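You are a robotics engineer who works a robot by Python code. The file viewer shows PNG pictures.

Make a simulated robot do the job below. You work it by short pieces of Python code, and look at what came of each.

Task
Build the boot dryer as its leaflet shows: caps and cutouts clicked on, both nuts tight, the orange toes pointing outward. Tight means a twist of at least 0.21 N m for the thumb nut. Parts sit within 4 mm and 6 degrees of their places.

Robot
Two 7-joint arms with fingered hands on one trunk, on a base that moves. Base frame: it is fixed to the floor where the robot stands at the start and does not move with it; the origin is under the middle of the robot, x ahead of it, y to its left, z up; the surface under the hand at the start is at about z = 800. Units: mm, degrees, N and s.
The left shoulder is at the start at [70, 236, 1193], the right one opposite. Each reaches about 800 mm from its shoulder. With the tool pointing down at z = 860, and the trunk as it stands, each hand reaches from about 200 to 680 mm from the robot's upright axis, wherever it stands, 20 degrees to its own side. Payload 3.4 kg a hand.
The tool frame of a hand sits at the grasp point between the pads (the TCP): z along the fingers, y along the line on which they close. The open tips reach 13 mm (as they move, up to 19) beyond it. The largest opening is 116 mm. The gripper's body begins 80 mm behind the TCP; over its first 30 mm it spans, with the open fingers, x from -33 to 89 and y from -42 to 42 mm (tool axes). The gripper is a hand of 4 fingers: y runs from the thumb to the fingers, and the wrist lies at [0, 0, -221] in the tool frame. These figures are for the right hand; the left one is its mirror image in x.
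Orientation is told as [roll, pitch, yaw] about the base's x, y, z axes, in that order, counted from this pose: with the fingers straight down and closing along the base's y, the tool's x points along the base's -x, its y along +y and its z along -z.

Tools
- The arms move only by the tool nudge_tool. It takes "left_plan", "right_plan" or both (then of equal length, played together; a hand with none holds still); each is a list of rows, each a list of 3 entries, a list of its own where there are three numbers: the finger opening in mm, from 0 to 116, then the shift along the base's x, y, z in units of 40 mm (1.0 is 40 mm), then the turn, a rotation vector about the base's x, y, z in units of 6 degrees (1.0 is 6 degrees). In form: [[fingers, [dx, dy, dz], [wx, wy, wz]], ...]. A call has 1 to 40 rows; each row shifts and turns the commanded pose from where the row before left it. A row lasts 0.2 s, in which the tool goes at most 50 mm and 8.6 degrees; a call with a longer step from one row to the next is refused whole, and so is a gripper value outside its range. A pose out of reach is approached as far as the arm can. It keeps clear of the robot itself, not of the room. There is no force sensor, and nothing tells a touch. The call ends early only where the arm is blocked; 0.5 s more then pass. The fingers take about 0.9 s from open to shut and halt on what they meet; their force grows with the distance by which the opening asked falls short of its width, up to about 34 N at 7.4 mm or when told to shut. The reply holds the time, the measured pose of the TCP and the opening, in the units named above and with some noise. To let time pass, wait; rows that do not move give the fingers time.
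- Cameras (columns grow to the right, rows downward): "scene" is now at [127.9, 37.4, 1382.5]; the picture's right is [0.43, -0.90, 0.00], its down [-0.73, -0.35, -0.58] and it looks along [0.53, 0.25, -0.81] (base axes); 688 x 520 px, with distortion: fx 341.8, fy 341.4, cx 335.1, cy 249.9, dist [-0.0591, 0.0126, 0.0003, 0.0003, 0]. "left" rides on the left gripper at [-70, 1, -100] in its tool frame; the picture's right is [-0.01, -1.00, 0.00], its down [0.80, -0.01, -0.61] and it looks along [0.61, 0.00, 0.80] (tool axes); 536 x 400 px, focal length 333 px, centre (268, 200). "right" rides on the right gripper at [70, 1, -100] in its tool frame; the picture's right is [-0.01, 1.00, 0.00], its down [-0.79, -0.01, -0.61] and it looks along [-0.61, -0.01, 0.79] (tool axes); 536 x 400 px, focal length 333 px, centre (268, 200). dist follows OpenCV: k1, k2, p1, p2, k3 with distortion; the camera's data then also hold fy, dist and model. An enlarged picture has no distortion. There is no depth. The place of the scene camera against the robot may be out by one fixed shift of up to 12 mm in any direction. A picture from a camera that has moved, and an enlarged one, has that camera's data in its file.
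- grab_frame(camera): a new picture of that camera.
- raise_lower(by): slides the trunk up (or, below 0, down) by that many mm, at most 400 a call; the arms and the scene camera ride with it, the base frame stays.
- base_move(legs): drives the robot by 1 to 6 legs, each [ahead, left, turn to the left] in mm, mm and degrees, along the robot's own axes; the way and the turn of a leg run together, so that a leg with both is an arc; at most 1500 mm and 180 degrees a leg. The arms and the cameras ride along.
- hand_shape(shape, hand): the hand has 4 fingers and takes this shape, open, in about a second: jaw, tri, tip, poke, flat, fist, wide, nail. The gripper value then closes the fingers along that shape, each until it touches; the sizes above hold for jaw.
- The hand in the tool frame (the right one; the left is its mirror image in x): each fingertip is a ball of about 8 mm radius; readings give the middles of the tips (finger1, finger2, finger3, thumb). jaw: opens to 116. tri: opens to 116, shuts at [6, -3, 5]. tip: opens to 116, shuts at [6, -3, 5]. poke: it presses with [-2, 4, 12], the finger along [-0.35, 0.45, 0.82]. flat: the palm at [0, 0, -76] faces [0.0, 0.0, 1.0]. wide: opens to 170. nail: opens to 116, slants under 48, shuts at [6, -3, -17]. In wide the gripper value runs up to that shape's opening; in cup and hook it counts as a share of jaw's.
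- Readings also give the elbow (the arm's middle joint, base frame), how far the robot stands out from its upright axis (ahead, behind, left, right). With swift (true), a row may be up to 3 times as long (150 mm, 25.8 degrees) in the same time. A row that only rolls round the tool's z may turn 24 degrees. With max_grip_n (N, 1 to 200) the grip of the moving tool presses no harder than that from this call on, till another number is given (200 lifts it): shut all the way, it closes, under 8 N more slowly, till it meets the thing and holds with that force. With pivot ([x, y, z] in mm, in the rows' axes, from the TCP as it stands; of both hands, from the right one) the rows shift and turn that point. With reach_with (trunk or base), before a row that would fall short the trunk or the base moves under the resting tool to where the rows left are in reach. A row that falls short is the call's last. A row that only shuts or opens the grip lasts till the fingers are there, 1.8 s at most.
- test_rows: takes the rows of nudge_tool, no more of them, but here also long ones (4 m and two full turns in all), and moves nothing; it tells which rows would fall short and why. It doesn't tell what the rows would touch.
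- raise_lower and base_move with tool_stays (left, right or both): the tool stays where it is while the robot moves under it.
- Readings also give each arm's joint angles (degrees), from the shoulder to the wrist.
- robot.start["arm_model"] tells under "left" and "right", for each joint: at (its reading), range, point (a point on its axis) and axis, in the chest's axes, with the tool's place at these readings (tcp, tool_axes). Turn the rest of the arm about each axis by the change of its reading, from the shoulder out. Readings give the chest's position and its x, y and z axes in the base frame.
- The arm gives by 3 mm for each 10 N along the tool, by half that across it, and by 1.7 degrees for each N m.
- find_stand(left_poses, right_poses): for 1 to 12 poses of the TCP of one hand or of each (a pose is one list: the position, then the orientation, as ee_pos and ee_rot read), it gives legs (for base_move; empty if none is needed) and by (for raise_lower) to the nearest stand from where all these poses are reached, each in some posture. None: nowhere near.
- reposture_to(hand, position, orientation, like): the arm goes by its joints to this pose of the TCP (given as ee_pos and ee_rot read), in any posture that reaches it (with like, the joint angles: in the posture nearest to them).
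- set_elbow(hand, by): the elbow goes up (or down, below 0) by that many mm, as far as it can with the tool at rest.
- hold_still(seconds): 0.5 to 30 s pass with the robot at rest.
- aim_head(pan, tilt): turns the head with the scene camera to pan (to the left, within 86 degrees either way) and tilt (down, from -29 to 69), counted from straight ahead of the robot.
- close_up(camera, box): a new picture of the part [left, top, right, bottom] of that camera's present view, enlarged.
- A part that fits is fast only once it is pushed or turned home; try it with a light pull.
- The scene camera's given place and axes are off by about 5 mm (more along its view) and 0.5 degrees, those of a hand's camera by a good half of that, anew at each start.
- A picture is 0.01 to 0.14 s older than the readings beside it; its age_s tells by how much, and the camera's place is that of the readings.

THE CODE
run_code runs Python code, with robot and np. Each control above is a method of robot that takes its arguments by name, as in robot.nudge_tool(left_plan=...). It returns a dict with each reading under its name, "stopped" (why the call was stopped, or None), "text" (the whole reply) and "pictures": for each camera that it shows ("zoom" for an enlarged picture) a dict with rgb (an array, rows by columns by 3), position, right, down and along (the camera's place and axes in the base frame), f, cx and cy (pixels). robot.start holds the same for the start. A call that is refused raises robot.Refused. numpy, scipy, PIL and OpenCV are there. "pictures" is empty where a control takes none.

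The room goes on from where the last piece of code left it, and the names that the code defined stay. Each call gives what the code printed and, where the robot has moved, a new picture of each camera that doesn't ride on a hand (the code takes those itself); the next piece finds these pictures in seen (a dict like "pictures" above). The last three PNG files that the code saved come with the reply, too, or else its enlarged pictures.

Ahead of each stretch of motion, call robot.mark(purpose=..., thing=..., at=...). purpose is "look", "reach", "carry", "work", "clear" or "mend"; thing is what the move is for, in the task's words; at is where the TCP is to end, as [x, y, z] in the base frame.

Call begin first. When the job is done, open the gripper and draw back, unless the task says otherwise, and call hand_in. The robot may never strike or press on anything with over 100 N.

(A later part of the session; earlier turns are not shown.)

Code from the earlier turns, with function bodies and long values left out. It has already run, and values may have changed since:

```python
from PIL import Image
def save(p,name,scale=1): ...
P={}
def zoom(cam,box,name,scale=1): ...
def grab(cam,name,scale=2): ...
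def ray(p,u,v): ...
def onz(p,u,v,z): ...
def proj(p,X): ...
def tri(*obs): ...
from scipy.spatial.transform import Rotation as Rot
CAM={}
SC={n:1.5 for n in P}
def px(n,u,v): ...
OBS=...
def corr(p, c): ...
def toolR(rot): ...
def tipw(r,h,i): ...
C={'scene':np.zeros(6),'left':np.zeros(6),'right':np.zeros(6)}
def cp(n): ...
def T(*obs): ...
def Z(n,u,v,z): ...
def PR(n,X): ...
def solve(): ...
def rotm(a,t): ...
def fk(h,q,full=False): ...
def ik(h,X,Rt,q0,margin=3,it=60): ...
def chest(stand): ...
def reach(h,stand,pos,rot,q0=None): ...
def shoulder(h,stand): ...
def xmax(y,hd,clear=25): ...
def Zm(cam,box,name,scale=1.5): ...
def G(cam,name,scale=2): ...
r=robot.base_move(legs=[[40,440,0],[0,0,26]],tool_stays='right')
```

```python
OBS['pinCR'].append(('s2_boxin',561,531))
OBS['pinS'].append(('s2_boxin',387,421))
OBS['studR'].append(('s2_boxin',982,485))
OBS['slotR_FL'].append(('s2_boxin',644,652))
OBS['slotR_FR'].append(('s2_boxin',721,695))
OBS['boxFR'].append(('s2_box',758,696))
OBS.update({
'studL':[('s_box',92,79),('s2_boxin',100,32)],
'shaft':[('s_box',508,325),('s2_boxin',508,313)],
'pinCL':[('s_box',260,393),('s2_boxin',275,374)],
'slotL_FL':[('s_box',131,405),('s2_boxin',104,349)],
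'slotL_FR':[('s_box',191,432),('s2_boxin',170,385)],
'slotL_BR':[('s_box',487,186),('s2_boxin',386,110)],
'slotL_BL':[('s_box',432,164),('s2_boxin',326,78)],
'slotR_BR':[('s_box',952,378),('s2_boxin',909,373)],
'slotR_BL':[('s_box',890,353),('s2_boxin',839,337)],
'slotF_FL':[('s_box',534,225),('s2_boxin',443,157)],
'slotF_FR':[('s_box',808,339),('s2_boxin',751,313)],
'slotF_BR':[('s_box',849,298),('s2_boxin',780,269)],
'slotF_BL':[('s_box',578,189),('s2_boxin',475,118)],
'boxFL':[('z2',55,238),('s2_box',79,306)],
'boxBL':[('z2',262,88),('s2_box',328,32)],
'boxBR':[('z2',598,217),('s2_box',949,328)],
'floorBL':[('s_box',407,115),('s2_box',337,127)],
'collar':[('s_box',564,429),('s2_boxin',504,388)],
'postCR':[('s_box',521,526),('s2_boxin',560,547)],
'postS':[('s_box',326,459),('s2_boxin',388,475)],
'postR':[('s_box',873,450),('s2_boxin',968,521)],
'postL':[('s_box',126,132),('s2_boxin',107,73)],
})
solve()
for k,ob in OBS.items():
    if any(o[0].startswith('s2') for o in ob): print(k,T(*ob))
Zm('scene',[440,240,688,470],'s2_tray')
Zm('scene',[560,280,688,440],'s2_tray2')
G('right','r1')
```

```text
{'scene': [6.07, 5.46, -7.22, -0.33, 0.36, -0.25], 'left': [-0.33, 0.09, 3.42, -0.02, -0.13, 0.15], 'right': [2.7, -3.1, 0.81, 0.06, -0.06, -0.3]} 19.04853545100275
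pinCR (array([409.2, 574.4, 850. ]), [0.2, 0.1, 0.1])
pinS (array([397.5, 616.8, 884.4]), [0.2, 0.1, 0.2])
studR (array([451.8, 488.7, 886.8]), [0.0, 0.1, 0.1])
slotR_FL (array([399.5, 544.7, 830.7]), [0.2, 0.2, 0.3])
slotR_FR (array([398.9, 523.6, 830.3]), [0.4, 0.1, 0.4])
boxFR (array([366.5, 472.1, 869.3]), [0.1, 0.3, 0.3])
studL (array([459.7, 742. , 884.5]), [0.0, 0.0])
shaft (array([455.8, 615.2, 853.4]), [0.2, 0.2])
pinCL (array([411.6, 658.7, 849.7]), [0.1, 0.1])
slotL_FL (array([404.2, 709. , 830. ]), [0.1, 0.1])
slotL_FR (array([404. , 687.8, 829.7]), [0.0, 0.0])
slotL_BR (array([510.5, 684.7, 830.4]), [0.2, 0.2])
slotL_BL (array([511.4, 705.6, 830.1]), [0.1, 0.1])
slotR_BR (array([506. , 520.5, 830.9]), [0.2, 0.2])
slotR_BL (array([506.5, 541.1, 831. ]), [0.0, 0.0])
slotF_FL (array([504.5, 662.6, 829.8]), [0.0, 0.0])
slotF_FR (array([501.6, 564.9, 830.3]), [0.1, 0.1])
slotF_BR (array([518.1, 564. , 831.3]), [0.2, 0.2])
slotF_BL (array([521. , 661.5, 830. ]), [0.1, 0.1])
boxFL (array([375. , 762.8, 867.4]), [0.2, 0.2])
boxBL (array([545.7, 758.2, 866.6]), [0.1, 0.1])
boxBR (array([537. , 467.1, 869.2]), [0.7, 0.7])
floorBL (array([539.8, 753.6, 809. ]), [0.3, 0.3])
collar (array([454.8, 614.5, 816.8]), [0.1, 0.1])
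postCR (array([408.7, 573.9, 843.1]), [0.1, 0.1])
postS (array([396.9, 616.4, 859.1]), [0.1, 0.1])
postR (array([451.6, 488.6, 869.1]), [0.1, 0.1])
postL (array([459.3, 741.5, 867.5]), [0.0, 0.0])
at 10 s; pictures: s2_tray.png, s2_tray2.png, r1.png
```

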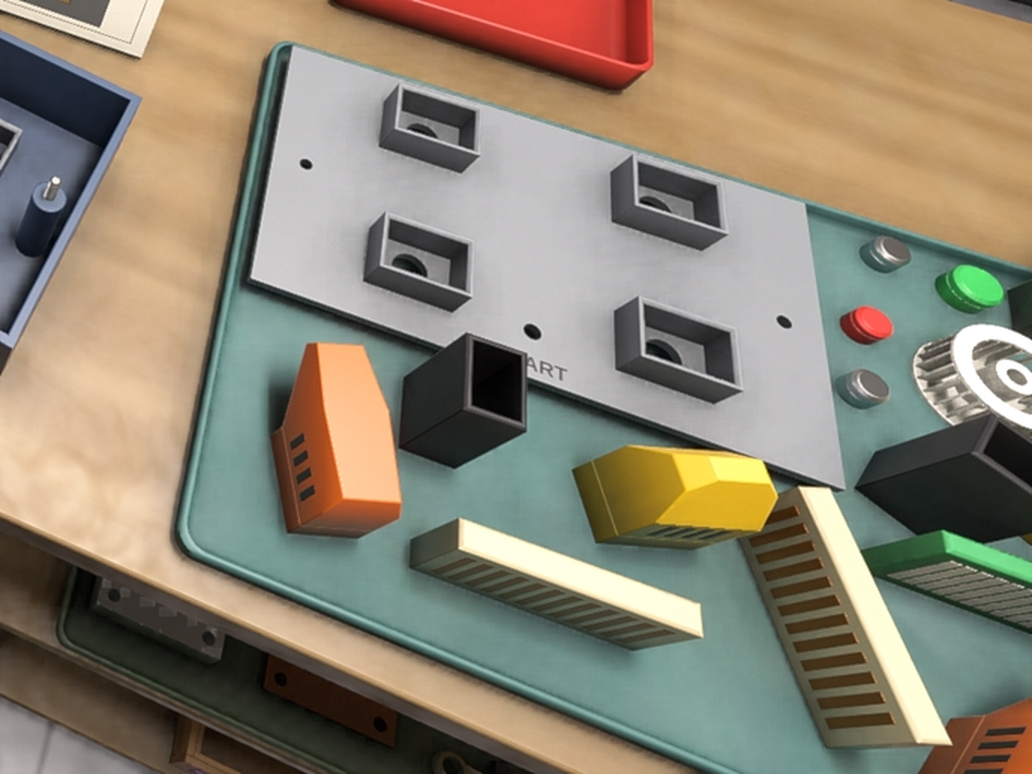

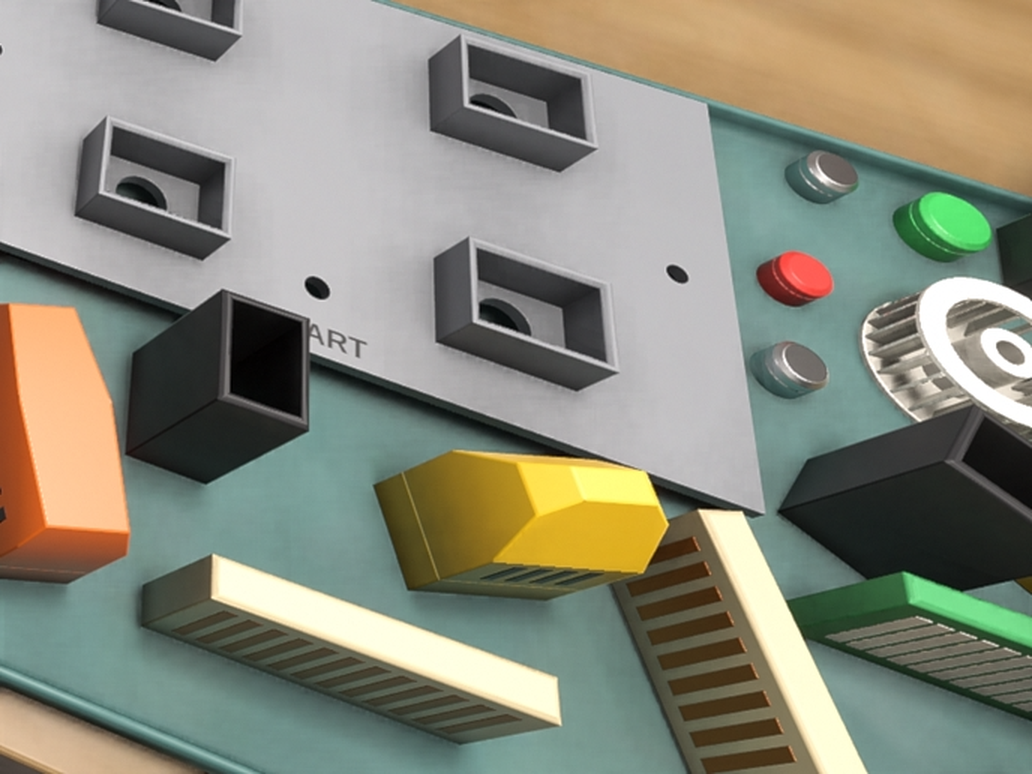

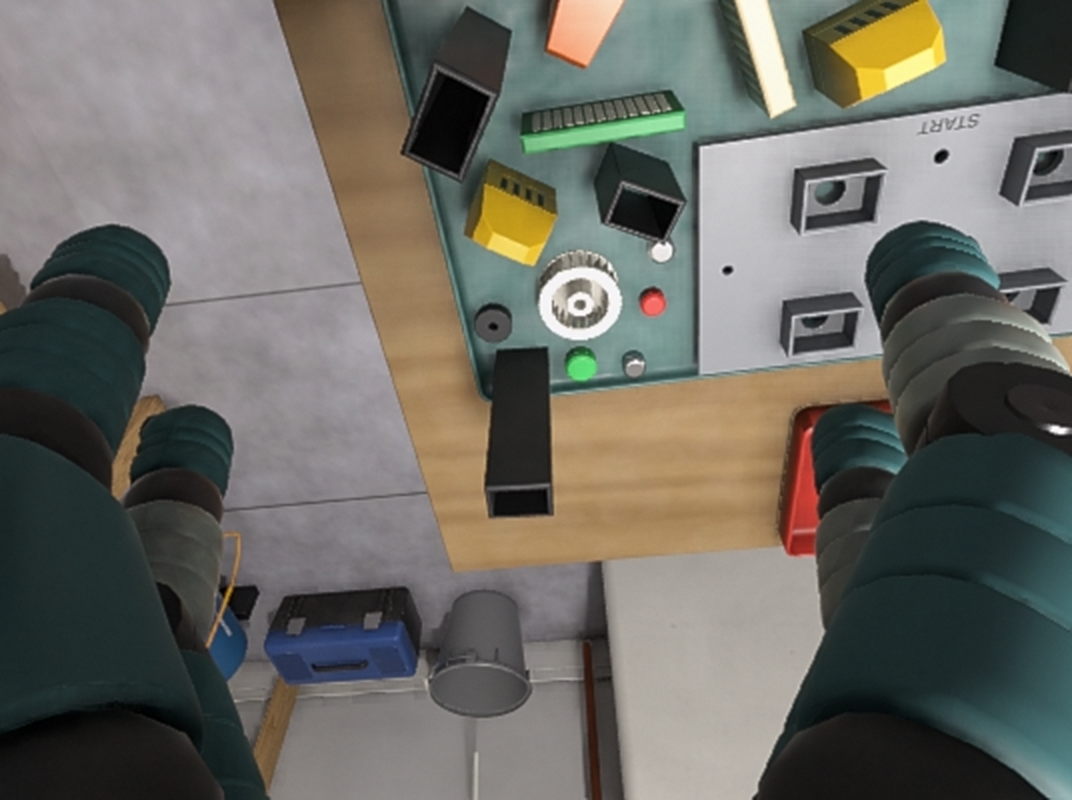

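```python
def add(k,*o): OBS.setdefault(k,[]).extend(o)
add('holeR',('s2_tray2',677,273)); add('holeS',('s2_tray2',317,287)); add('lidFR',('s2_tray2',765,514))
add('holeL',('s_lid',256,271),('s2_tray',306,163))
add('lidFL',('s_lid',124,414),('s2_tray',249,278)); add('lidBL',('s_lid',291,126),('s2_tray',292,46)); add('lidBR',('s_lid',963,277),('s2_tray2',708,104))
add('sFR_FL',('s2_tray2',476,289));add('sFR_FR',('s2_tray2',620,372));add('sFR_BR',('s2_tray2',609,283));add('sFR_BL',('s2_tray2',470,236))
OBS['sFR_FL'][-1]=('s2_tray2',477,319)
add('sBR_FL',('s2_tray2',465,103));add('sBR_FR',('s2_tray2',597,147));add('sBR_BR',('s2_tray2',590,77));add('sBR_BL',('s2_tray2',461,35))
add('sFL_FL',('s_lid',282,369),('s2_tray2',104,195));add('sFL_FR',('s_lid',401,400),('s2_tray2',231,238));add('sFL_BR',('s_lid',433,333),('s2_tray2',235,157));add('sFL_BL',('s_lid',318,308),('s2_tray2',107,116))
add('sBL_FL',('s_lid',370,203),('s2_tray',394,124));add('sBL_FR',('s_lid',482,227),('s2_tray',480,155));add('sBL_BR',('s_lid',509,171),('s2_tray',479,109));add('sBL_BL',('s_lid',400,149),('s2_tray',398,83))
add('cut1',('s2_tray2',835,170));add('green',('s2_tray2',955,221));add('red',('s2_tray2',807,274));add('fan',('s2_tray2',1010,353))
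add('cut2',('r_small',640,123),('s2_tray2',805,363))
add('h1FL',('s2_tray2',212,603));add('h1BL',('s2_tray2',213,555));add('h1FR',('s2_tray2',562,726));add('h1BR',('s_left',617,428),('s2_tray2',558,677))
add('h2BL',('s2_tray2',698,511));add('h2BR',('s2_tray2',743,512))
add('h2FL',('s_left',870,572),('s2_tray',920,744));add('h2FR',('s_left',922,572),('s2_tray',952,745))
add('fBL',('s2_tray2',904,573))
add('sh2FL',('s2_tray2',221,397));add('sh2FR',('s2_tray2',309,431));add('sh2BL',('s_left',356,93),('s2_tray2',224,289));add('sh2BR',('s_left',441,109),('s2_tray2',310,318))
add('sh2FL0',('s_left',328,319),('s2_tray2',126,452));add('sh2FR0',('s_left',410,338),('s2_tray2',205,484))
add('sh1BL',('s2_tray2',976,405));add('sh1FL',('s_small',184,477),('r_a',675,448),('s2_tray2',948,463));add('sh1FR',('s_small',328,575),('r_a',530,396))
add('y2FL0',('s_left',603,420),('s2_tray2',408,590));add('y2FR0',('s_left',754,420),('s2_tray2',547,599))
add('y2BL0',('s2_tray2',373,486))
del OBS['y2BL0']
add('y2topFL',('s_left',648,241),('s2_tray2',583,502));add('y2topFR',('s_left',720,241),('s2_tray2',654,506))
add('o1FL0',('s_left',107,443),('s2_tray',288,533));add('o1FR0',('s_left',221,443),('s2_tray',358,537))
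add('o1toeL',('s_left',124,127),('s2_tray',316,343));add('o1toeR',('s_left',197,126),('s2_tray',364,345))
add('o1heelL',('s_left',87,324),('s2_tray',341,499));add('o1heelR',('s_left',179,324),('s2_tray',398,503))
solve()
XP={k:T(*ob)[0] for k,ob in OBS.items()}
for k,ob in OBS.items(): print(k,*T(*ob))
```

```text
{'scene': [7.08, 7.38, -6.89, -0.1, 0.26, -0.28], 'left': [-0.24, 0.21, 3.07, -0.01, -0.15, 0.0], 'right': [1.85, -2.8, 2.56, -0.06, 0.11, -0.21]} 52.16818668166144
lidFR [528.4  87.9 823.8] [0.1, 0.1, 0.1]
holeR [609.6 118.6 824. ] [0.3, 0.2, 0.4]
holeS [534.8 235.3 824.2] [0.3, 0.2, 0.3]
sFR_FL [535.  193.8 846.9] [0.6, 0.6, 1.1]
sFR_FR [542.  148.  846.1] [0.3, 0.3, 0.3]
sFR_BR [575.9 153.  845.8] [0.3, 0.2, 0.1]
sFR_BL [569.1 198.7 845.8] [0.6, 0.4, 0.5]
sBR_FL [627.2 207.1 845.8] [1.0, 0.5, 0.6]
sBR_FR [633.8 160.8 845.6] [0.4, 0.6, 0.3]
sBR_BR [665.8 165.5 846.6] [0.8, 0.3, 1.0]
sBR_BL [660.2 211.2 845.4] [0.9, 0.9, 0.3]
h2BL [497.2 129.  856.5] [0.2, 0.1, 0.3]
h2BR [503.3 116.8 857. ] [0.2, 0.1, 0.3]
fBL [509.3  71.2 856.3] [0.2, 0.2, 0.1]
fBR [520.9 -16.8 858.2] [0.2, 0.2]
t1a [503.2 -41.5 955.1] [0.0, 0.0]
t1b [491.1 -65.9 954.9] [0.0, 0.0]
t1c [455.4 -48.  956.6] [0.1, 0.1]
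t1d [467.4 -23.9 955.8] [0.2, 0.2]
t1d0 [468.2 -23.7 807.6] [0.1, 0.1]
t1c0 [455.8 -48.3 808.2] [0.1, 0.1]
t2BL [707.4  -1.  954.9] [0.6, 0.6]
t2BR [706.5 -40.1 957.8] [0.8, 0.8]
t2FR [682.8 -41.  956. ] [0.1, 0.1]
t2FL [681.9  -2.2 955. ] [0.6, 0.6]
tabBR [955.9 -98.1 801.4] [0.1, 0.1]
cut1 [693.6  63.3 819.3] [0.5, 0.4, 0.1]
green [692.1  23.  819.8] [0.4, 0.5, 0.2]
red [639.5  72.1 818.5] [0.2, 0.2, 0.2]
fan [630.   19.  833.5] [0.2, 0.3, 0.2]
nut1 [654.4 -42.  822.1] [0.0, 0.0]
sh1BL [568.1  63.6 875.2] [0.2, 0.1, 0.1]
sh1BR [555.3  26.8 875. ] [0.1, 0.1]
pinCR [409.2 574.5 851.2] [0.2, 0.1, 0.1]
pinS [397.4 616.7 885.7] [0.3, 0.1, 0.2]
studR [451.9 489.  887.7] [0.0, 0.1, 0.1]
slotR_FL [399.6 544.9 831.9] [0.2, 0.2, 0.3]
slotR_FR [399.  523.8 831.4] [0.4, 0.2, 0.5]
boxFR [366.7 472.4 870. ] [0.1, 0.3, 0.2]
h1FL [389.  260.5 856.1] [0.5, 0.4, 0.7]
h1BL [403.2 262.9 856.2] [0.2, 0.1, 0.1]
h1FR [406.  162.3 857.1] [0.2, 0.2, 0.2]
sh2FL [445.  277.7 875.2] [0.6, 0.1, 0.6]
sh2FR [449.1 251.1 875.8] [0.4, 0.2, 0.5]
studL [458.9 741.2 886.9] [0.1, 0.1]
shaft [455.6 615.2 855.1] [0.2, 0.2]
pinCL [411.3 658.4 851.5] [0.1, 0.1]
slotL_FL [403.9 708.6 832.1] [0.0, 0.0]
slotL_FR [403.7 687.5 831.7] [0.0, 0.0]
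slotL_BR [510.  684.6 832.6] [0.3, 0.3]
slotL_BL [510.8 705.4 832.4] [0.0, 0.0]
slotR_BR [506.  520.9 832.2] [0.3, 0.3]
slotR_BL [506.5 541.6 832.4] [0.1, 0.1]
slotF_FL [504.2 662.5 831.9] [0.1, 0.1]
slotF_FR [501.6 565.2 831.8] [0.0, 0.0]
slotF_BR [518.  564.4 832.9] [0.3, 0.3]
slotF_BL [520.6 661.5 832.1] [0.2, 0.2]
boxFL [374.5 761.9 869.7] [0.3, 0.3]
boxBL [544.7 757.6 869.2] [0.1, 0.1]
boxBR [537.1 467.6 870.2] [0.8, 0.8]
floorBL [539.2 753.3 811.6] [0.2, 0.2]
collar [454.7 614.6 818.4] [0.2, 0.2]
postCR [408.7 574.  844.4] [0.1, 0.1]
postS [396.7 616.2 860.6] [0.1, 0.1]
postR [451.7 488.9 870.1] [0.0, 0.0]
postL [458.5 740.8 869.9] [0.0, 0.0]
holeL [575.4 368.2 823.7] [0.5, 0.5]
lidFL [488.9 375.5 822.1] [0.1, 0.1]
lidBL [656.2 398.8 823.4] [0.1, 0.1]
lidBR [695.1 111.7 824.9] [0.3, 0.3]
sFL_FL [516.6 319.5 847.2] [0.1, 0.1]
sFL_FR [524.9 274.3 844.3] [0.3, 0.3]
sFL_BR [559.6 279.2 844.2] [0.2, 0.2]
sFL_BL [553.  325.1 843.1] [0.3, 0.3]
sBL_FL [611.9 334.4 844. ] [0.8, 0.8]
sBL_FR [616.1 287.2 845.6] [0.4, 0.4]
sBL_BR [650.8 292.7 843.4] [0.9, 0.9]
sBL_BL [644.2 338.6 843.4] [0.1, 0.1]
cut2 [597.7  74.  820.6] [0.4, 0.4]
h1BR [420.  164.7 857. ] [0.0, 0.0]
h2FL [407.9  83.1 858.4] [0.2, 0.2]
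h2FR [414.9  70.6 856.8] [0.2, 0.2]
sh2BL [484.2 283.7 874.4] [0.3, 0.3]
sh2BR [488.5 256.8 875.3] [0.3, 0.3]
sh2FL0 [445.  278.4 807.9] [0.5, 0.5]
sh2FR0 [449.  251.2 807.9] [0.4, 0.4]
sh1FL [541.8  72.9 875.5] [0.5, 0.6, 0.3]
sh1FR [529.4  36.  875.1] [0.0, 0.0]
y2FL0 [448.7 183.  806.9] [0.3, 0.3]
y2FR0 [469.8 140.9 806.4] [0.0, 0.0]
y2topFL [465.2 176.9 883. ] [0.4, 0.4]
y2topFR [474.3 158.3 883.6] [0.0, 0.0]
o1FL0 [375.1 316.4 807.6] [0.2, 0.2]
o1FR0 [391.1 285.5 806.3] [0.4, 0.4]
o1toeL [446.1 344.3 867. ] [0.2, 0.2]
o1toeR [456. 324. 868.] [0.2, 0.2]
o1heelL [380.4 314.7 865.1] [0.3, 0.3]
o1heelR [392.4 291.5 864.1] [0.4, 0.4]
at 10 s; pictures: none, as the robot has not moved
```

```python
p=Zm('scene',[90,0,270,170],'s2_lh')
from PIL import ImageDraw
def overlay(n,ptsl,out=None,rad=3,col=(255,0,0),lines=()):
    im=Image.fromarray(P[n]['rgb']);s=SC[n];im=im.resize((int(im.width*s),int(im.height*s)),Image.LANCZOS);d=ImageDraw.Draw(im)
    for X in ptsl:
        u,v=PR(n,X);d.ellipse([u-rad,v-rad,u+rad,v+rad],outline=col)
    for L in lines:
        c=col
        if isinstance(L,tuple): L,c=L
        d.line([tuple(PR(n,X)) for X in L],fill=c,width=1)
    im.save((out or n)+'.png')
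def tw(r,h,v): return np.array(r[h+'_ee_pos'])+toolR(r[h+'_ee_rot'])@np.array(v,float)
def rect(r,h,x0,x1,y0,y1,z): return [tw(r,h,v) for v in [(x0,y0,z),(x1,y0,z),(x1,y1,z),(x0,y1,z),(x0,y0,z)]]
overlay('s2_lh',[tw(r,'left',v) for v in [(0,0,0),(-70,1,-100),(0,0,-221),(0,0,-76)]],lines=[rect(r,'left',-33,33,-42,42,-80),(rect(r,'left',-33,33,-42,42,-123),(0,255,0))])
CAM['s0']='scene';SC['s0']=1
im=Image.fromarray(P['s0']['rgb']).crop((420,0,640,210)).resize((880,840),Image.LANCZOS);im.save('rh0.png')
```

```text
at 10 s; pictures: s2_lh.png, rh0.png
```

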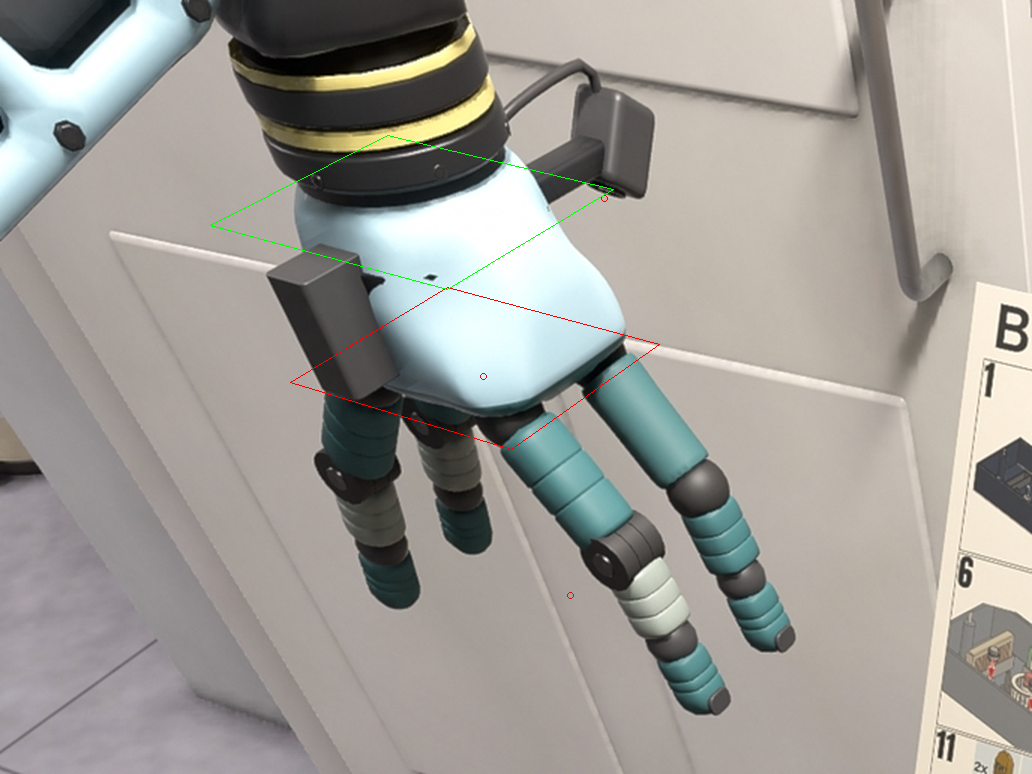

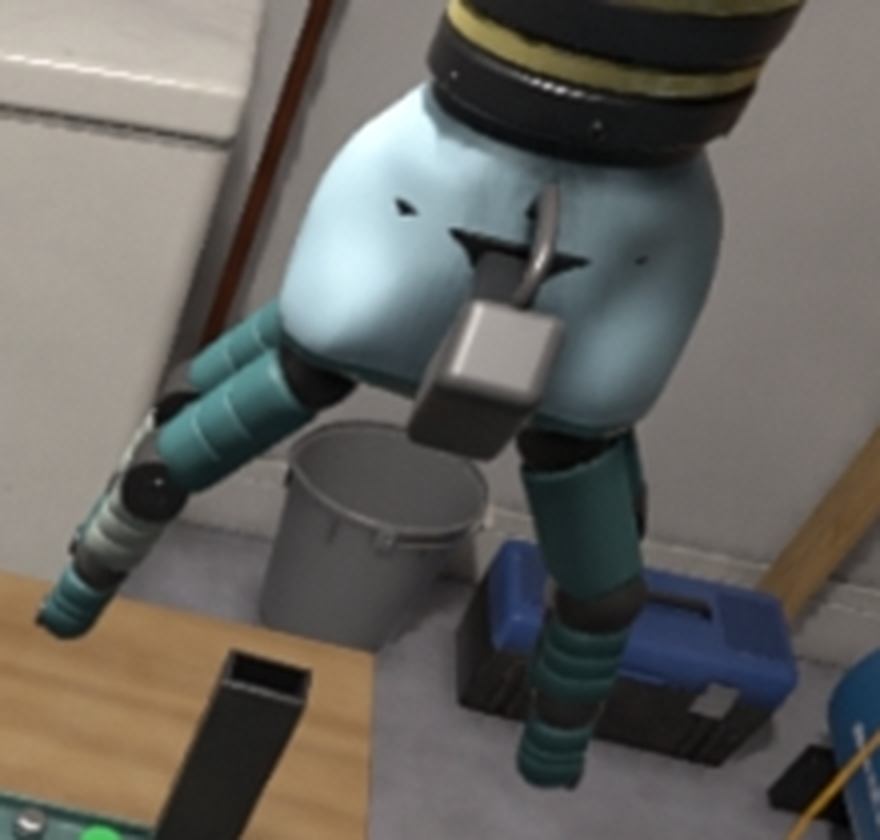

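```python
print('y1',Z('r_a',238,352,807),Z('r_a',386,420,807),Z('s_right',490,250,807),[Z('r_a',u,v,883.5) for u,v in [(245,516),(327,550),(312,581),(228,547)]])
print('o2',Z('s_right',206,551,807),Z('s_right',291,629,807),Z('s_right',419,326,867),Z('s_right',477,373,867),Z('s_right',257,469,865),Z('s_right',322,529,865))
print('nut2',Z('s_right',642,652,822))
print('filter',[Z('r_a',u,v,857) for u,v in [(672,288),(314,340),(308,301),(672,246)]])
print('fan dia',Z('r_small',271,280,833.5),Z('r_small',515,272,833.5),'hole',Z('r_small',373,283,833.5),Z('r_small',411,283,833.5))
print('red dia',Z('r_small',574,283,817),Z('r_small',650,283,817),'cut',Z('r_small',521,470,817),Z('r_small',591,470,817),'green',Z('r_small',349,466,818),Z('r_small',444,466,818),'nut',Z('r_small',77,343,822),Z('r_small',189,337,822),Z('r_small',117,349,822),Z('r_small',149,349,822))
print('shaft',Z('s2_boxin',493,318,853),Z('s2_boxin',524,318,853),'pin',Z('s2_boxin',549,535,850),Z('s2_boxin',574,535,850),'S',Z('s2_boxin',373,424,884),Z('s2_boxin',402,424,884),'stud',Z('s2_boxin',969,487,886),Z('s2_boxin',995,487,886))
print('holes',Z('s_lid',863,419,824),Z('s_lid',884,419,824),Z('s_lid',497,452,824),Z('s_lid',522,452,824))
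```

```text
y1 [539.8 -40.  807. ] [559.7   2.4 807. ] [558.1   1.7 807. ] [array([556.4, -34.5, 883.5]), array([565.6, -14. , 883.5]), array([574.2, -18. , 883.5]), array([564.7, -39.2, 883.5])]
o2 [408.5  50.9 807. ] [395.4  18.4 807. ] [476.4  16.1 867. ] [468.1  -4.3 867. ] [410.4  44.2 865. ] [400.4  21.1 865. ]
nut2 [426.7 -77.7 822. ]
filter [array([509.2,  71.2, 857. ]), array([521.3, -17. , 857. ]), array([511.8, -18.3, 857. ]), array([499.4,  70. , 857. ])]
fan dia [629.4  -8.7 833.5] [627.6  46.8 833.5] hole [630.3  14.6 833.5] [630.3  23.2 833.5]
red dia [639.7  63.2 817. ] [639.8  81.2 817. ] cut [693.6  54.4 817. ] [693.6  72.2 817. ] green [691.4  10.7 818. ] [691.6  34.7 818. ] nut [652.7 -55.4 822. ] [651.2 -28.5 822. ] [654.4 -45.9 822. ] [654.5 -38.2 822. ]
shaft [453.2 618.4 853. ] [457.3 611.5 853. ] pin [407.5 576.8 850. ] [410.6 571.5 850. ] S [396.  619.7 884. ] [399.5 613.8 884. ] stud [450.8 491.6 886. ] [453.9 486.4 886. ]
holes [607.6 122.1 824. ] [611.1 114.9 824. ] [532.7 239.4 824. ] [536.8 231.  824. ]
at 10 s; pictures: none, as the robot has not moved
```

```python
def rectp(c,yaw,lx,ly):
    R=rotm([0,0,1],np.radians(yaw))[:2,:2]
    return np.array([np.array(c[:2])+R@np.array([a*lx/2,b*ly/2]) for a,b in [(-1,-1),(1,-1),(1,1),(-1,1)]])
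def circ(c,d): return np.array([[c[0]+d/2*np.cos(t),c[1]+d/2*np.sin(t)] for t in np.linspace(0,2*np.pi,17)[:-1]])
def fitrect(ks):
    Q=np.array([XP[k] if isinstance(k,str) else k for k in ks])[:,:2]; c=Q.mean(0)
    return c,Q
OB={}
OB['fan']=(circ((629.5,19),56),807,833.5)
OB['red']=(circ((639.5,72.1),18),807,820);OB['cut1']=(circ((693.6,63.3),18),807,820);OB['cut2']=(circ((597.7,74),18),807,820)
OB['green']=(circ((692,23),24),807,820);OB['nut1']=(circ((654.4,-42),28),807,822);OB['nut2']=(circ((426.7,-77.7),28),807,822)
OB['t1']=(rectp((479.3,-44.8),-26.5,40,27.5),807,956);OB['t2']=(rectp((694.6,-21),-2,27.5,40),807,956)
OB['sh1']=(rectp((548.6,49.8),-19.3,27.5,40),807,875.5);OB['sh2']=(rectp((466.7,267.3),8.6,40,27.5),807,875.5)
OB['y1']=(rectp((565.2,-26.3),-25,34,47),807,860);OB['y1t']=(rectp((565.2,-26.3),-25,22,40),860,883.5)
OB['y2']=(rectp((474.4,169.5),26.6,34,47),807,860);OB['y2t']=(rectp((474.4,169.5),26.6,22,40),860,883.5)
OB['o1']=(rectp((416.5,318),26.5,76,35),807,868);OB['o2']=(rectp((437,20.5),-22,76,35),807,868)
OB['h1']=(rectp((404.5,212.6),9.8,14,100),807,857);OB['h2']=(rectp((455.8,99.9),27.4,100,14),807,857)
OB['filt']=(rectp((510.4,26.5),7.9,10,90),807,857)
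OB['lid']=(rectp((592.1,243.5),7.85,169,290),807,824)
for k,c in {'sFR':(555.5,173.4),'sBR':(646.7,186.1),'sFL':(538.5,299.5),'sBL':(630.7,313.2)}.items(): OB[k]=(rectp(c,7.85,34,47),824,846)
OB['floor']=(rectp((545,150),7,340,470),790,807)
def dprism(X,ob):
    Q,z0,z1=ob;X=np.atleast_2d(X)
    E=np.roll(Q,-1,0)-Q; D=X[:,None,:2]-Q[None]
    t=np.clip((D*E).sum(-1)/(E*E).sum(-1),0,1); d=np.linalg.norm(D-t[...,None]*E,axis=-1).min(1)
    cr=E[None,:,0]*D[...,1]-E[None,:,1]*D[...,0]; ins=(cr>=0).all(1)|(cr<=0).all(1)
    d=np.where(ins,-d,d); dz=np.maximum(z0-X[:,2],X[:,2]-z1)
    return np.where((d<0)&(dz<0),np.maximum(d,dz),np.hypot(np.maximum(d,0),np.maximum(dz,0)))
def handpts(tips,h='right',L1=48,L2=52):
    S=[];m=1 if h=='right' else -1
    for t in tips:
        t=np.array(t,float);sy=np.sign(t[1]) if len(t)==3 else 1
        b=np.array([19*np.sign(t[0]) if abs(t[0])>1 else 0,28*sy,-80.])
        d=np.linalg.norm(t-b);e=(t-b)/d;n=np.array([0,sy,0.]);n-=e*(n@e);n/=np.linalg.norm(n)
        a=(L1*L1-L2*L2+d*d)/(2*d);k=b+a*e+n*np.sqrt(max(0,L1*L1-a*a))
        for s in np.linspace(0,1,7): S.append([*(b+(k-b)*s),11]);S.append([*(k+(t-k)*s),10.5-2.5*s])
    for z in (-88,-105,-122):
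        for x in (-23,0,23):
            for y in (-32,-16,0,16,32): S.append([x,y,z,10])
        S.append([m*50,0,z-10,12]);S.append([m*74,0,z-10,17]);S.append([-m*42,0,z,10])
    for z in (-150,-180,-210): S.append([0,0,z,42])
    return np.array(S)
def jawtips(w): return [(19,w/2+8,5),(-19,w/2+8,5),(-19,-w/2-8,5),(19,-w/2-8,5)]
def clear(pos,rot,S,skip=(),n=3):
    X=np.array(pos,float)+S[:,:3]@toolR(rot).T
    o=sorted((round(float((dprism(X,ob)-S[:,3]).min()),1),k) for k,ob in OB.items() if k not in skip)
    return o[:n]
for yaw in range(-90,91,15): print(yaw,clear([629.5,19,830],[0,0,yaw],handpts(jawtips(60)),skip=('fan','floor')))
overlay('s1',[],out='model',lines=[[(*q,ob[2]) for q in np.vstack([ob[0],ob[0][:1]])] for ob in OB.values()])
Image.open('model.png').crop((330,220,780,540)).resize((1125,800),Image.LANCZOS).save('model.png')
```

```text
-90 [(-10.4, 't2'), (-4.7, 'y1t'), (-4.0, 'y1')]
-75 [(-14.9, 'y1t'), (-12.7, 'y1'), (2.5, 't2')]
-60 [(-2.2, 'y1'), (-0.8, 'y1t'), (1.6, 'green')]
-45 [(-11.1, 'y1t'), (-6.9, 'y1'), (-1.3, 'red')]
-30 [(-11.0, 'y1'), (-6.9, 'y1t'), (-1.5, 'red')]
-15 [(2.2, 'y1'), (3.9, 'nut1'), (4.4, 't2')]
0 [(2.1, 'red'), (2.4, 'nut1'), (5.4, 'cut2')]
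15 [(-2.3, 'red'), (6.5, 't2'), (7.5, 'cut2')]
30 [(-5.3, 't2'), (1.1, 'red'), (5.2, 'sh1')]
45 [(-13.9, 't2'), (0.9, 'sh1'), (2.3, 'nut1')]
60 [(-3.9, 't2'), (0.9, 'sh1'), (2.5, 'green')]
75 [(-10.9, 't2'), (2.1, 'sh1'), (2.8, 'green')]
90 [(-10.4, 't2'), (-4.7, 'y1t'), (-4.0, 'y1')]
at 10 s; pictures: model.png
```

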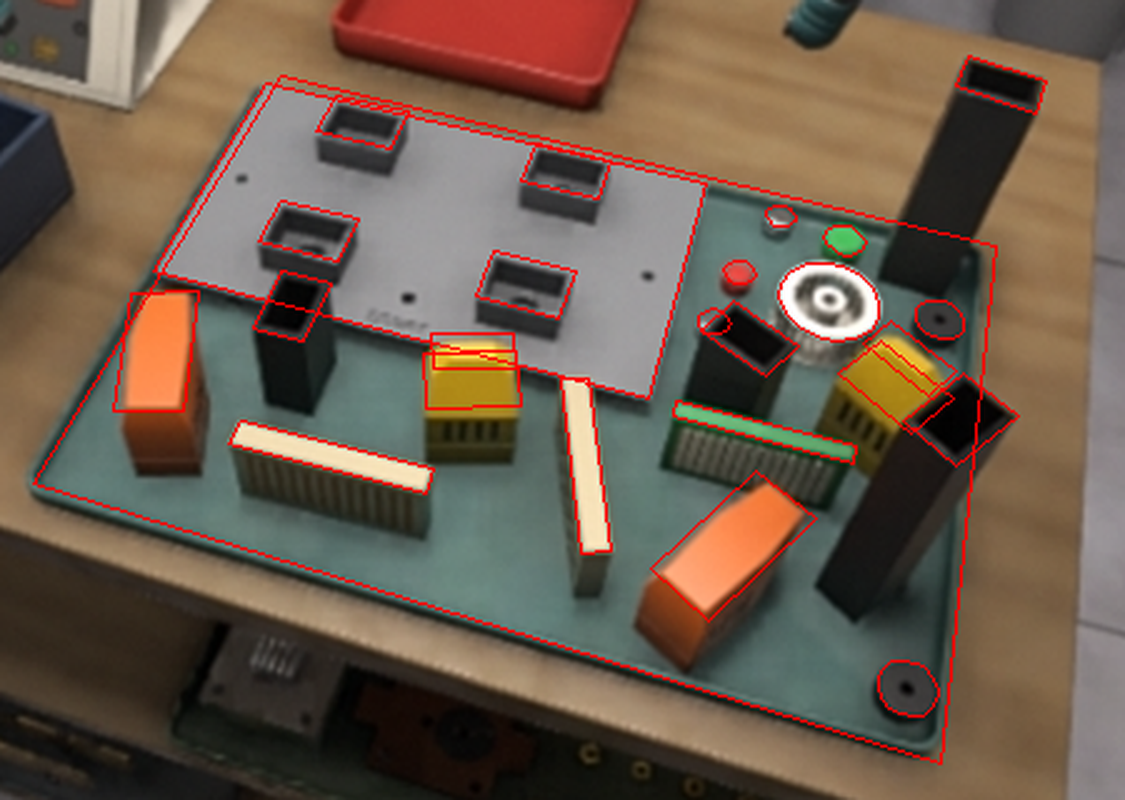

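```python
import time
LAST=[r]
def upd(x,show=True):
    global r
    r=x;LAST.append(x)
    if show: rep()
    return x
def rep(h='right'):
    extra=[l for l in r['text'].split('\n') if l.split(':')[0] not in ('t','robot x, y, heading','stands out','chest position','chest axes','head pan, tilt','trunk travel left (down, up)') and not l.startswith(('left_','right_'))]
    print('t',r['t'],h,r[h+'_ee_pos'],r[h+'_ee_rot'],'w',r[h+'_gripper_width'],'q',r[h+'_joint angles'],'stopped',r['stopped'],extra)
def meas(h='right'): return np.array(r[h+'_ee_pos'],float),toolR(r[h+'_ee_rot'])
CMD={h:[*meas(h),116.] for h in ('left','right')}
def toRot(R): return Rot.from_matrix(R@np.diag([-1,1,-1.])).as_euler('xyz',degrees=True)
from scipy.ndimage import gaussian_filter1d
def plan(h,wps,v=40,wmax=7.5,blend=0.8,start=None):
    """wps: list of (pos|None, rot|None, opening|None[, speed mm/row]); returns rows and end state"""
    p,R,w=start or CMD[h]
    Ps=[p.copy()];Rs=[R.copy()];Ws=[w];Ts=[0.]
    for wp in wps:
        p1=Ps[-1] if wp[0] is None else np.array(wp[0],float)
        R1=Rs[-1] if wp[1] is None else (toolR(wp[1]) if np.ndim(wp[1])==1 else wp[1])
        w1=Ws[-1] if wp[2] is None else wp[2]
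        vv=wp[3] if len(wp)>3 else v
        ang=np.degrees(np.linalg.norm(Rot.from_matrix(R1@Rs[-1].T).as_rotvec()))
        dt=max(np.linalg.norm(p1-Ps[-1])/vv,ang/wmax,abs(w1-Ws[-1])/25,0.3)
        Ps.append(p1);Rs.append(R1);Ws.append(w1);Ts.append(Ts[-1]+dt)
    # accumulate small rotations as a vector path, smooth everything alike
    A=[np.zeros(3)]
    for i in range(1,len(Rs)): A.append(A[-1]+Rot.from_matrix(Rs[i]@Rs[i-1].T).as_rotvec())
    pad=2*blend;N=int(np.ceil(Ts[-1]+2*pad));K=20
    tt=np.linspace(-pad,Ts[-1]+pad,N*K+1)
    D=np.column_stack([np.array(Ps),np.array(A),Ws])
    Y=np.column_stack([np.interp(tt,Ts,D[:,j]) for j in range(7)])
    if blend>0: Y=gaussian_filter1d(Y,blend/(tt[1]-tt[0]),axis=0,mode='nearest',truncate=2.0)
    Y=Y[::K];Y[0]=D[0];Y[-1]=D[-1]
    rows=[];Rc=R.copy()
    for i in range(1,len(Y)):
        rv=Y[i,3:6]-Y[i-1,3:6]
        if i==len(Y)-1: rv=Rot.from_matrix(Rs[-1]@Rc.T).as_rotvec()
        Rc=Rot.from_rotvec(rv).as_matrix()@Rc
        rows.append([float(np.clip(round(Y[i,6],1),0,170)),[float(x) for x in (Y[i,:3]-Y[i-1,:3])/40],[float(x) for x in np.degrees(rv)/6]])
    return rows,[Ps[-1],Rs[-1],Ws[-1]],Y
def go(wps,h='right',show=True,kw={},**k):
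    rows,end,Y=plan(h,wps,**k)
    for i in range(0,len(rows),40):
        x=robot.nudge_tool(**{h+'_plan':rows[i:i+40]},**kw); upd(x,False)
        if x['stopped'] or 'short' in x['text']: break
    CMD[h]=end
    if show: rep(h); print('  err',meas(h)[0]-end[0],'rows',len(rows))
    return x
def test(wps,h='right',**k):
    rows,end,Y=plan(h,wps,**k); print(len(rows),robot.test_rows(**{h+'_plan':rows[:40]})['text'])
robot.mark(purpose='reach',thing='fan wheel',at=[629.5,19,832])
go([([615,19,1010],[0,0,-7],60)])
print(r['right_fingertips'])
upd(robot.base_move(legs=[[0,0,21]],tool_stays='right'))
print(r['text'])
```

```text
t 13.2 right [613.7, 19.1, 1009.6] [-0.1, 0.1, -6.7] w 60.2 q [109.2, 58.4, -113.2, 65.1, 101.6, -88.1, -74.1] stopped None ["right joints allow a turn about the tool's z of: [250.0, -90.0]"]
  err [-1.3  0.1 -0.4] rows 9
[[18.5, 37.9, 5.3], [-18.8, 37.6, 5.0], [-19.1, -38.6, 5.2], [18.5, -38.2, 4.7]]
t 16.6 right [607.3, 14.1, 1009.6] [-0.2, -0.1, -7.7] w 60.2 q [115.9, 99.7, -104.1, 83.5, 84.3, -100.7, -73.6] stopped None []
t: 16.6
left_ee_pos: [249.8, 980.6, 1082.3]
left_ee_rot: [-0.1, 0.2, 25.0]
left_gripper_width: 115.8
left_shape: jaw
left_fingertips: [[-19.1, 66.2, 4.7], [19.5, 67.3, 5.6], [18.9, -67.1, 5.2], [-18.8, -66.2, 5.2]]
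left_joint angles: [65.0, 75.5, -41.0, 102.9, 89.4, -115.4, 114.7]
left_elbow: [-26.4, 951.8, 1175.2]
right_ee_pos: [607.3, 14.1, 1009.6]
right_ee_rot: [-0.2, -0.1, -7.7]
right_gripper_width: 60.2
right_shape: jaw
right_fingertips: [[18.5, 37.9, 5.3], [-18.8, 37.6, 5.0], [-19.1, -38.6, 5.2], [18.5, -38.2, 4.7]]
right_joint angles: [115.9, 99.7, -104.1, 83.5, 84.3, -100.7, -73.6]
right_elbow: [305.7, -6.4, 1177.2]
trunk travel left (down, up): [-699.0, 241.0]
robot x, y, heading: [39.8, 434.6, 25.0]
stands out: [517.0, 263.0, 563.0, 693.0]
chest position: [42.5, 436.5, 1192.7]
chest axes: [[0.9071, 0.4208, -0.0017], [-0.4208, 0.9071, 0.0004], [0.0017, 0.0003, 1.0]]
head pan, tilt: [25.5, 54.2]
at 17 s; pictures: scene
```

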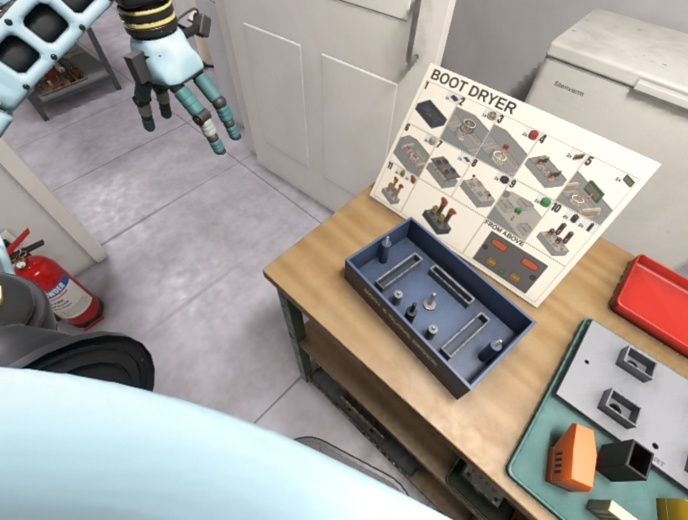

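```python
def headcam(pan,tilt):
    hd=np.radians(25);a=np.radians(25+pan);t=np.radians(tilt)
    p=dict(P['s0']);p['position']=np.array([40+49.5*np.cos(hd)+87*np.cos(a),435+49.5*np.sin(hd)+87*np.sin(a),1382])
    p['along']=np.array([np.cos(a)*np.cos(t),np.sin(a)*np.cos(t),-np.sin(t)]);p['right']=np.array([np.sin(a),-np.cos(a),0]);p['down']=np.cross(p['along'],p['right']);return p
tp=[(375,762,870),(545,758,870),(500,740,1090),(500,680,1130),(415,-95,807),(705,-41,956),(630,19,1000),(455,-48,956),(375,316,807)]
for pan,tilt in [(-30,50),(-35,50),(-30,45),(-35,45),(-25,45)]:
    print(pan,tilt,[tuple(proj(headcam(pan,tilt),X).round().astype(int).tolist()) for X in tp])
```

```text
-30 50 [(118, 378), (149, 285), (82, 216), (114, 188), (608, 327), (547, 170), (547, 177), (624, 265), (402, 370)]
-35 50 [(97, 397), (123, 300), (45, 233), (77, 202), (581, 308), (513, 160), (514, 166), (590, 247), (386, 365)]
-30 45 [(111, 411), (147, 315), (83, 244), (116, 217), (614, 358), (544, 200), (544, 207), (626, 294), (404, 404)]
-35 45 [(88, 432), (120, 330), (46, 261), (79, 231), (585, 338), (510, 190), (511, 197), (591, 275), (387, 399)]
-25 45 [(134, 393), (173, 303), (119, 231), (152, 206), (645, 382), (579, 213), (579, 220), (662, 316), (421, 411)]
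at 17 s; pictures: none, as the robot has not moved
```

```python
robot.mark(purpose='look',thing='parts tray and dryer base',at=[607,14,1010])
upd(robot.aim_head(pan=-27,tilt=50))
RS={}
def Zm(cam,box,name,scale=1.5):
    x=robot.close_up(camera=cam,box=[int(round(b)) for b in box]);p=x['pictures']['zoom'];P[name]=p;save(p,name+'.png',scale);CAM[name]=cam;SC[name]=scale;RS[name]=r;return p
def G(cam,name,scale=2):
    p=grab(cam,name,scale);CAM[name]=cam;SC[name]=scale;RS[name]=r;return p
def look(cam,X,half,name,scale=1.5):
    """enlarge round world point X, half = half width in mm"""
    p=robot.grab_frame(camera=cam)['pictures'][cam];q=corr(p,C[cam]);u,v=proj(q,X)
    d=(np.array(X)-q['position'])@q['along'];hw=max(half/d*p['f'],p['rgb'].shape[1]/12);hh=hw*0.75
    H,W=p['rgb'].shape[:2]
    u=np.clip(u,hw,W-hw);v=np.clip(v,hh,H-hh)
    return Zm(cam,[max(0,u-hw),max(0,v-hh),min(W,u+hw),min(H,v+hh)],name,scale)
look('scene',[607,14,1030],170,'s3_rh')
G('right','r2')
look('right',[640,19,820],110,'r2z')
print(r['text'])
```

```text
t 18.2 right [607.1, 13.7, 1009.7] [-0.2, -0.1, -7.7] w 60.2 q [115.9, 99.7, -104.1, 83.5, 84.3, -100.7, -73.6] stopped None []
t: 18.2
left_ee_pos: [250.0, 980.4, 1082.4]
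left_ee_rot: [-0.1, 0.2, 25.0]
left_gripper_width: 115.8
left_shape: jaw
left_fingertips: [[-19.1, 66.2, 4.7], [19.5, 67.3, 5.6], [18.9, -67.1, 5.2], [-18.8, -66.2, 5.2]]
left_joint angles: [65.0, 75.5, -41.0, 102.9, 89.4, -115.4, 114.7]
left_elbow: [-25.6, 950.1, 1177.0]
right_ee_pos: [607.1, 13.7, 1009.7]
right_ee_rot: [-0.2, -0.1, -7.7]
right_gripper_width: 60.2
right_shape: jaw
right_fingertips: [[18.5, 37.9, 5.3], [-18.8, 37.6, 5.0], [-19.1, -38.6, 5.2], [18.5, -38.2, 4.7]]
right_joint angles: [115.9, 99.7, -104.1, 83.5, 84.3, -100.7, -73.6]
right_elbow: [306.6, -4.6, 1178.7]
trunk travel left (down, up): [-699.0, 241.0]
robot x, y, heading: [39.8, 434.6, 25.0]
stands out: [516.0, 263.0, 563.0, 693.0]
chest position: [42.6, 436.5, 1192.7]
chest axes: [[0.9073, 0.4205, -0.0017], [-0.4205, 0.9073, 0.0005], [0.0017, 0.0003, 1.0]]
head pan, tilt: [-27.0, 49.9]
at 18 s; pictures: scene, s3_rh.png, r2.png, r2z.png
```

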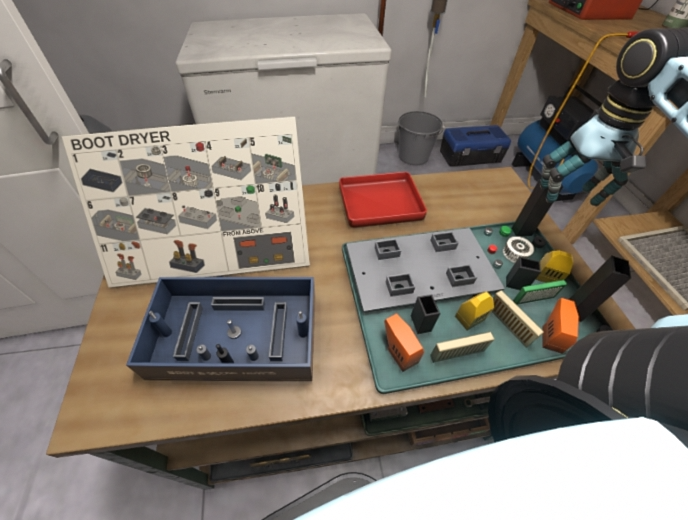

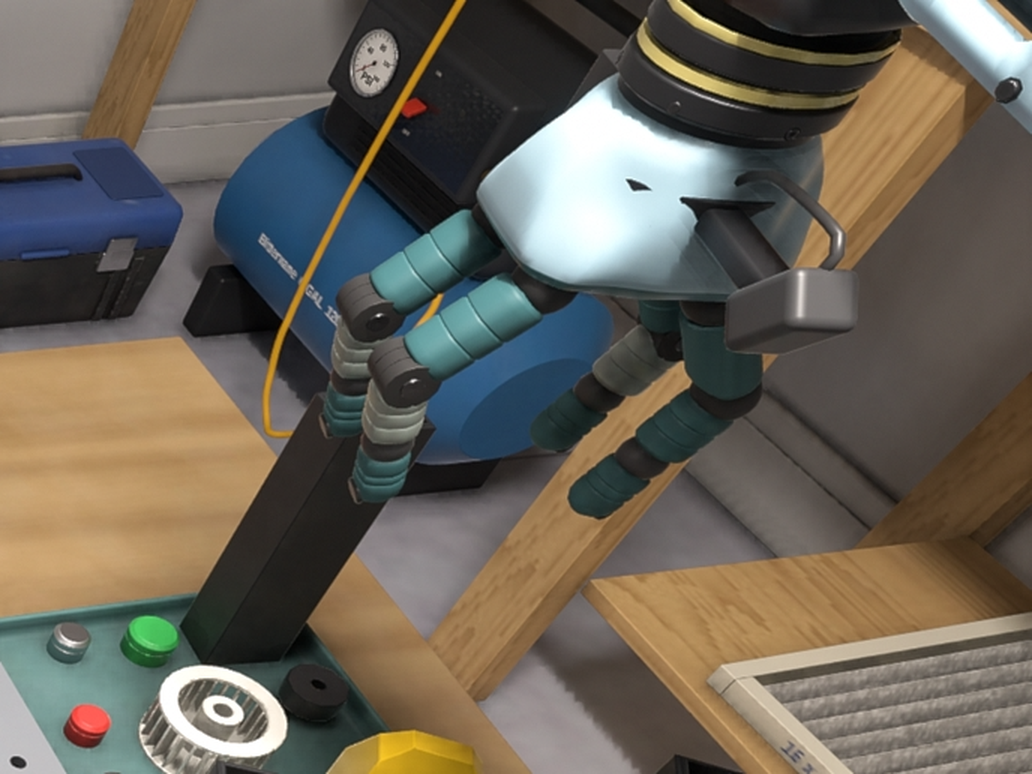

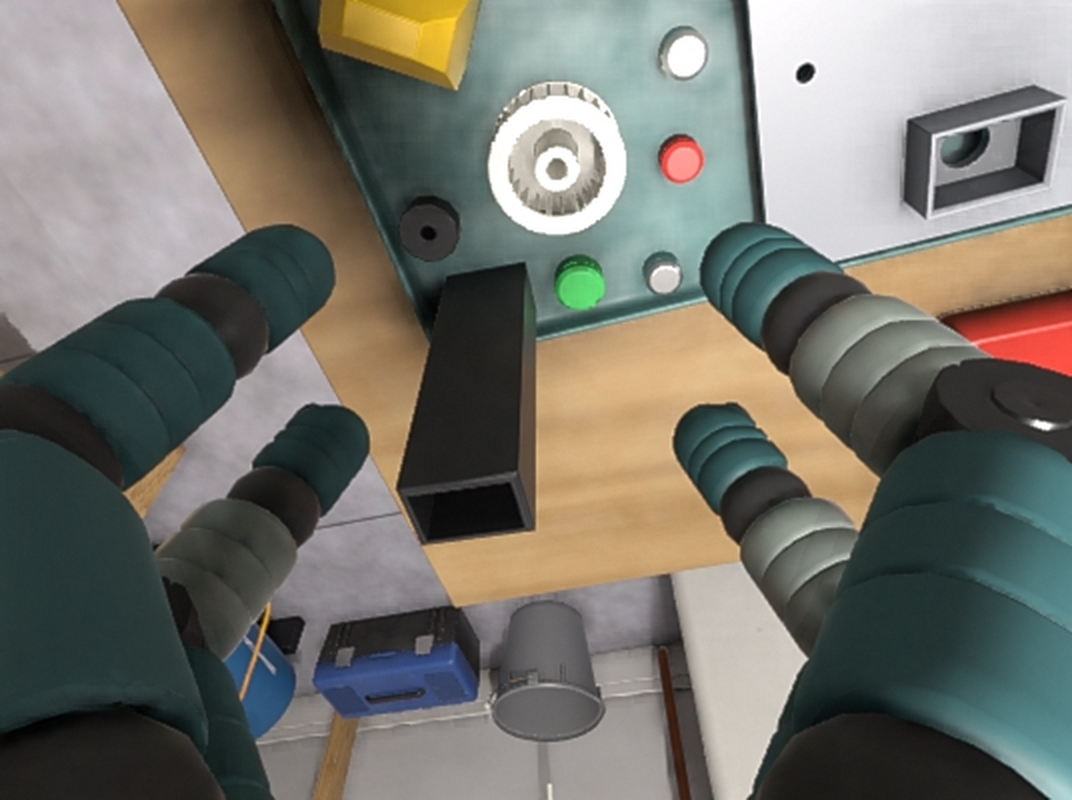

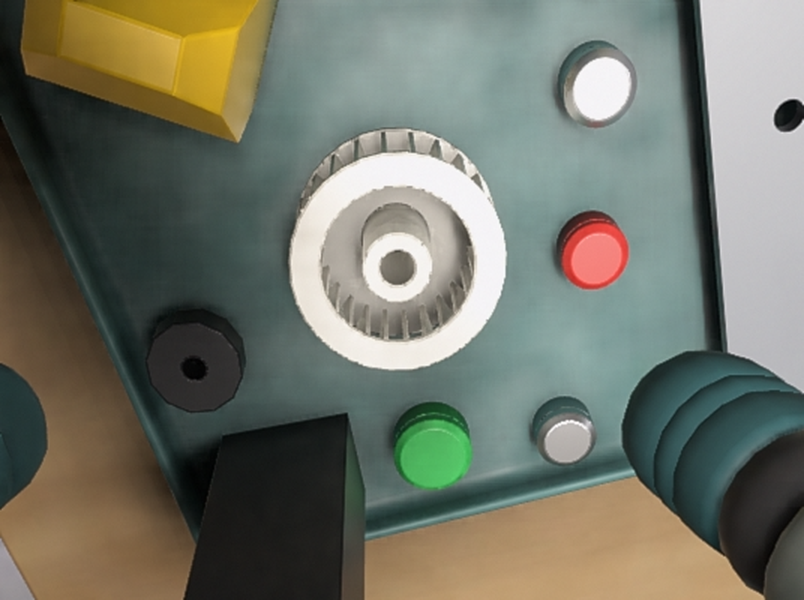

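```python
def totool(X,rr=None,h='right'):
    rr=rr or r;return toolR(rr[h+'_ee_rot']).T@(np.array(X)-np.array(rr[h+'_ee_pos']))
X,e=T(('r2',1035,400),('s3_rh',412,388));print('knuckle',totool(X),e)
X,e=T(('r2',745,268),('s3_rh',380,478));print('tip',totool(X),e)
X,e=T(('r2',815,325),('s3_rh',388,449));print('dip',totool(X),e)
X,e=T(('r2',290,268),('s3_rh',595,492));print('tip thumb',totool(X),e)
for i in range(3):
    p=robot.grab_frame(camera='right')['pictures']['right'];print(p['position'].tolist(),p['along'].tolist())
for i in range(2):
    p=robot.grab_frame(camera='scene')['pictures']['scene'];print(p['position'].tolist(),p['along'].tolist())
for k in ['fan','red','cut1','cut2','green','nut1','holeR']: print(k,PR('r2z',XP[k]),PR('s3_rh',XP[k]))
look('scene',[455,615,850],135,'s3_box');look('scene',[620,60,820],110,'s3_small');look('scene',[470,200,840],150,'s3_mid')
```

```text
knuckle [ 28.4  50.6 -42.8] [0.1, 0.1]
tip [19.3 35.1  4.6] [0.5, 0.5]
dip [ 19.6  40.6 -11.1] [1.4, 1.4]
tip thumb [ 20.4 -39.7   3.4] [0.5, 0.5]
[538.7, 21.8, 1109.8] [0.6, -0.0882, -0.7951]
[538.7, 21.8, 1109.8] [0.6, -0.0882, -0.7951]
[538.7, 21.8, 1109.8] [0.6, -0.0882, -0.7951]
[174.9, 453.1, 1388.1] [0.6421, -0.0237, -0.7662]
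[174.9, 453.1, 1388.1] [0.6421, -0.0237, -0.7662]
fan [398.2 272.8] [225.3 705.3]
red [595.6 261.8] [ 94.1 713.4]
cut1 [568.1 445.5] [ 75.5 629.1]
cut2 [603.7  93.3] [122.4 780.1]
green [434.5 458.3] [156.9 628.9]
nut1 [195.6 373.4] [320.  679.7]
holeR [789.6 121.4] [ 20.5 757.3]
at 18 s; pictures: s3_box.png, s3_small.png, s3_mid.png
```

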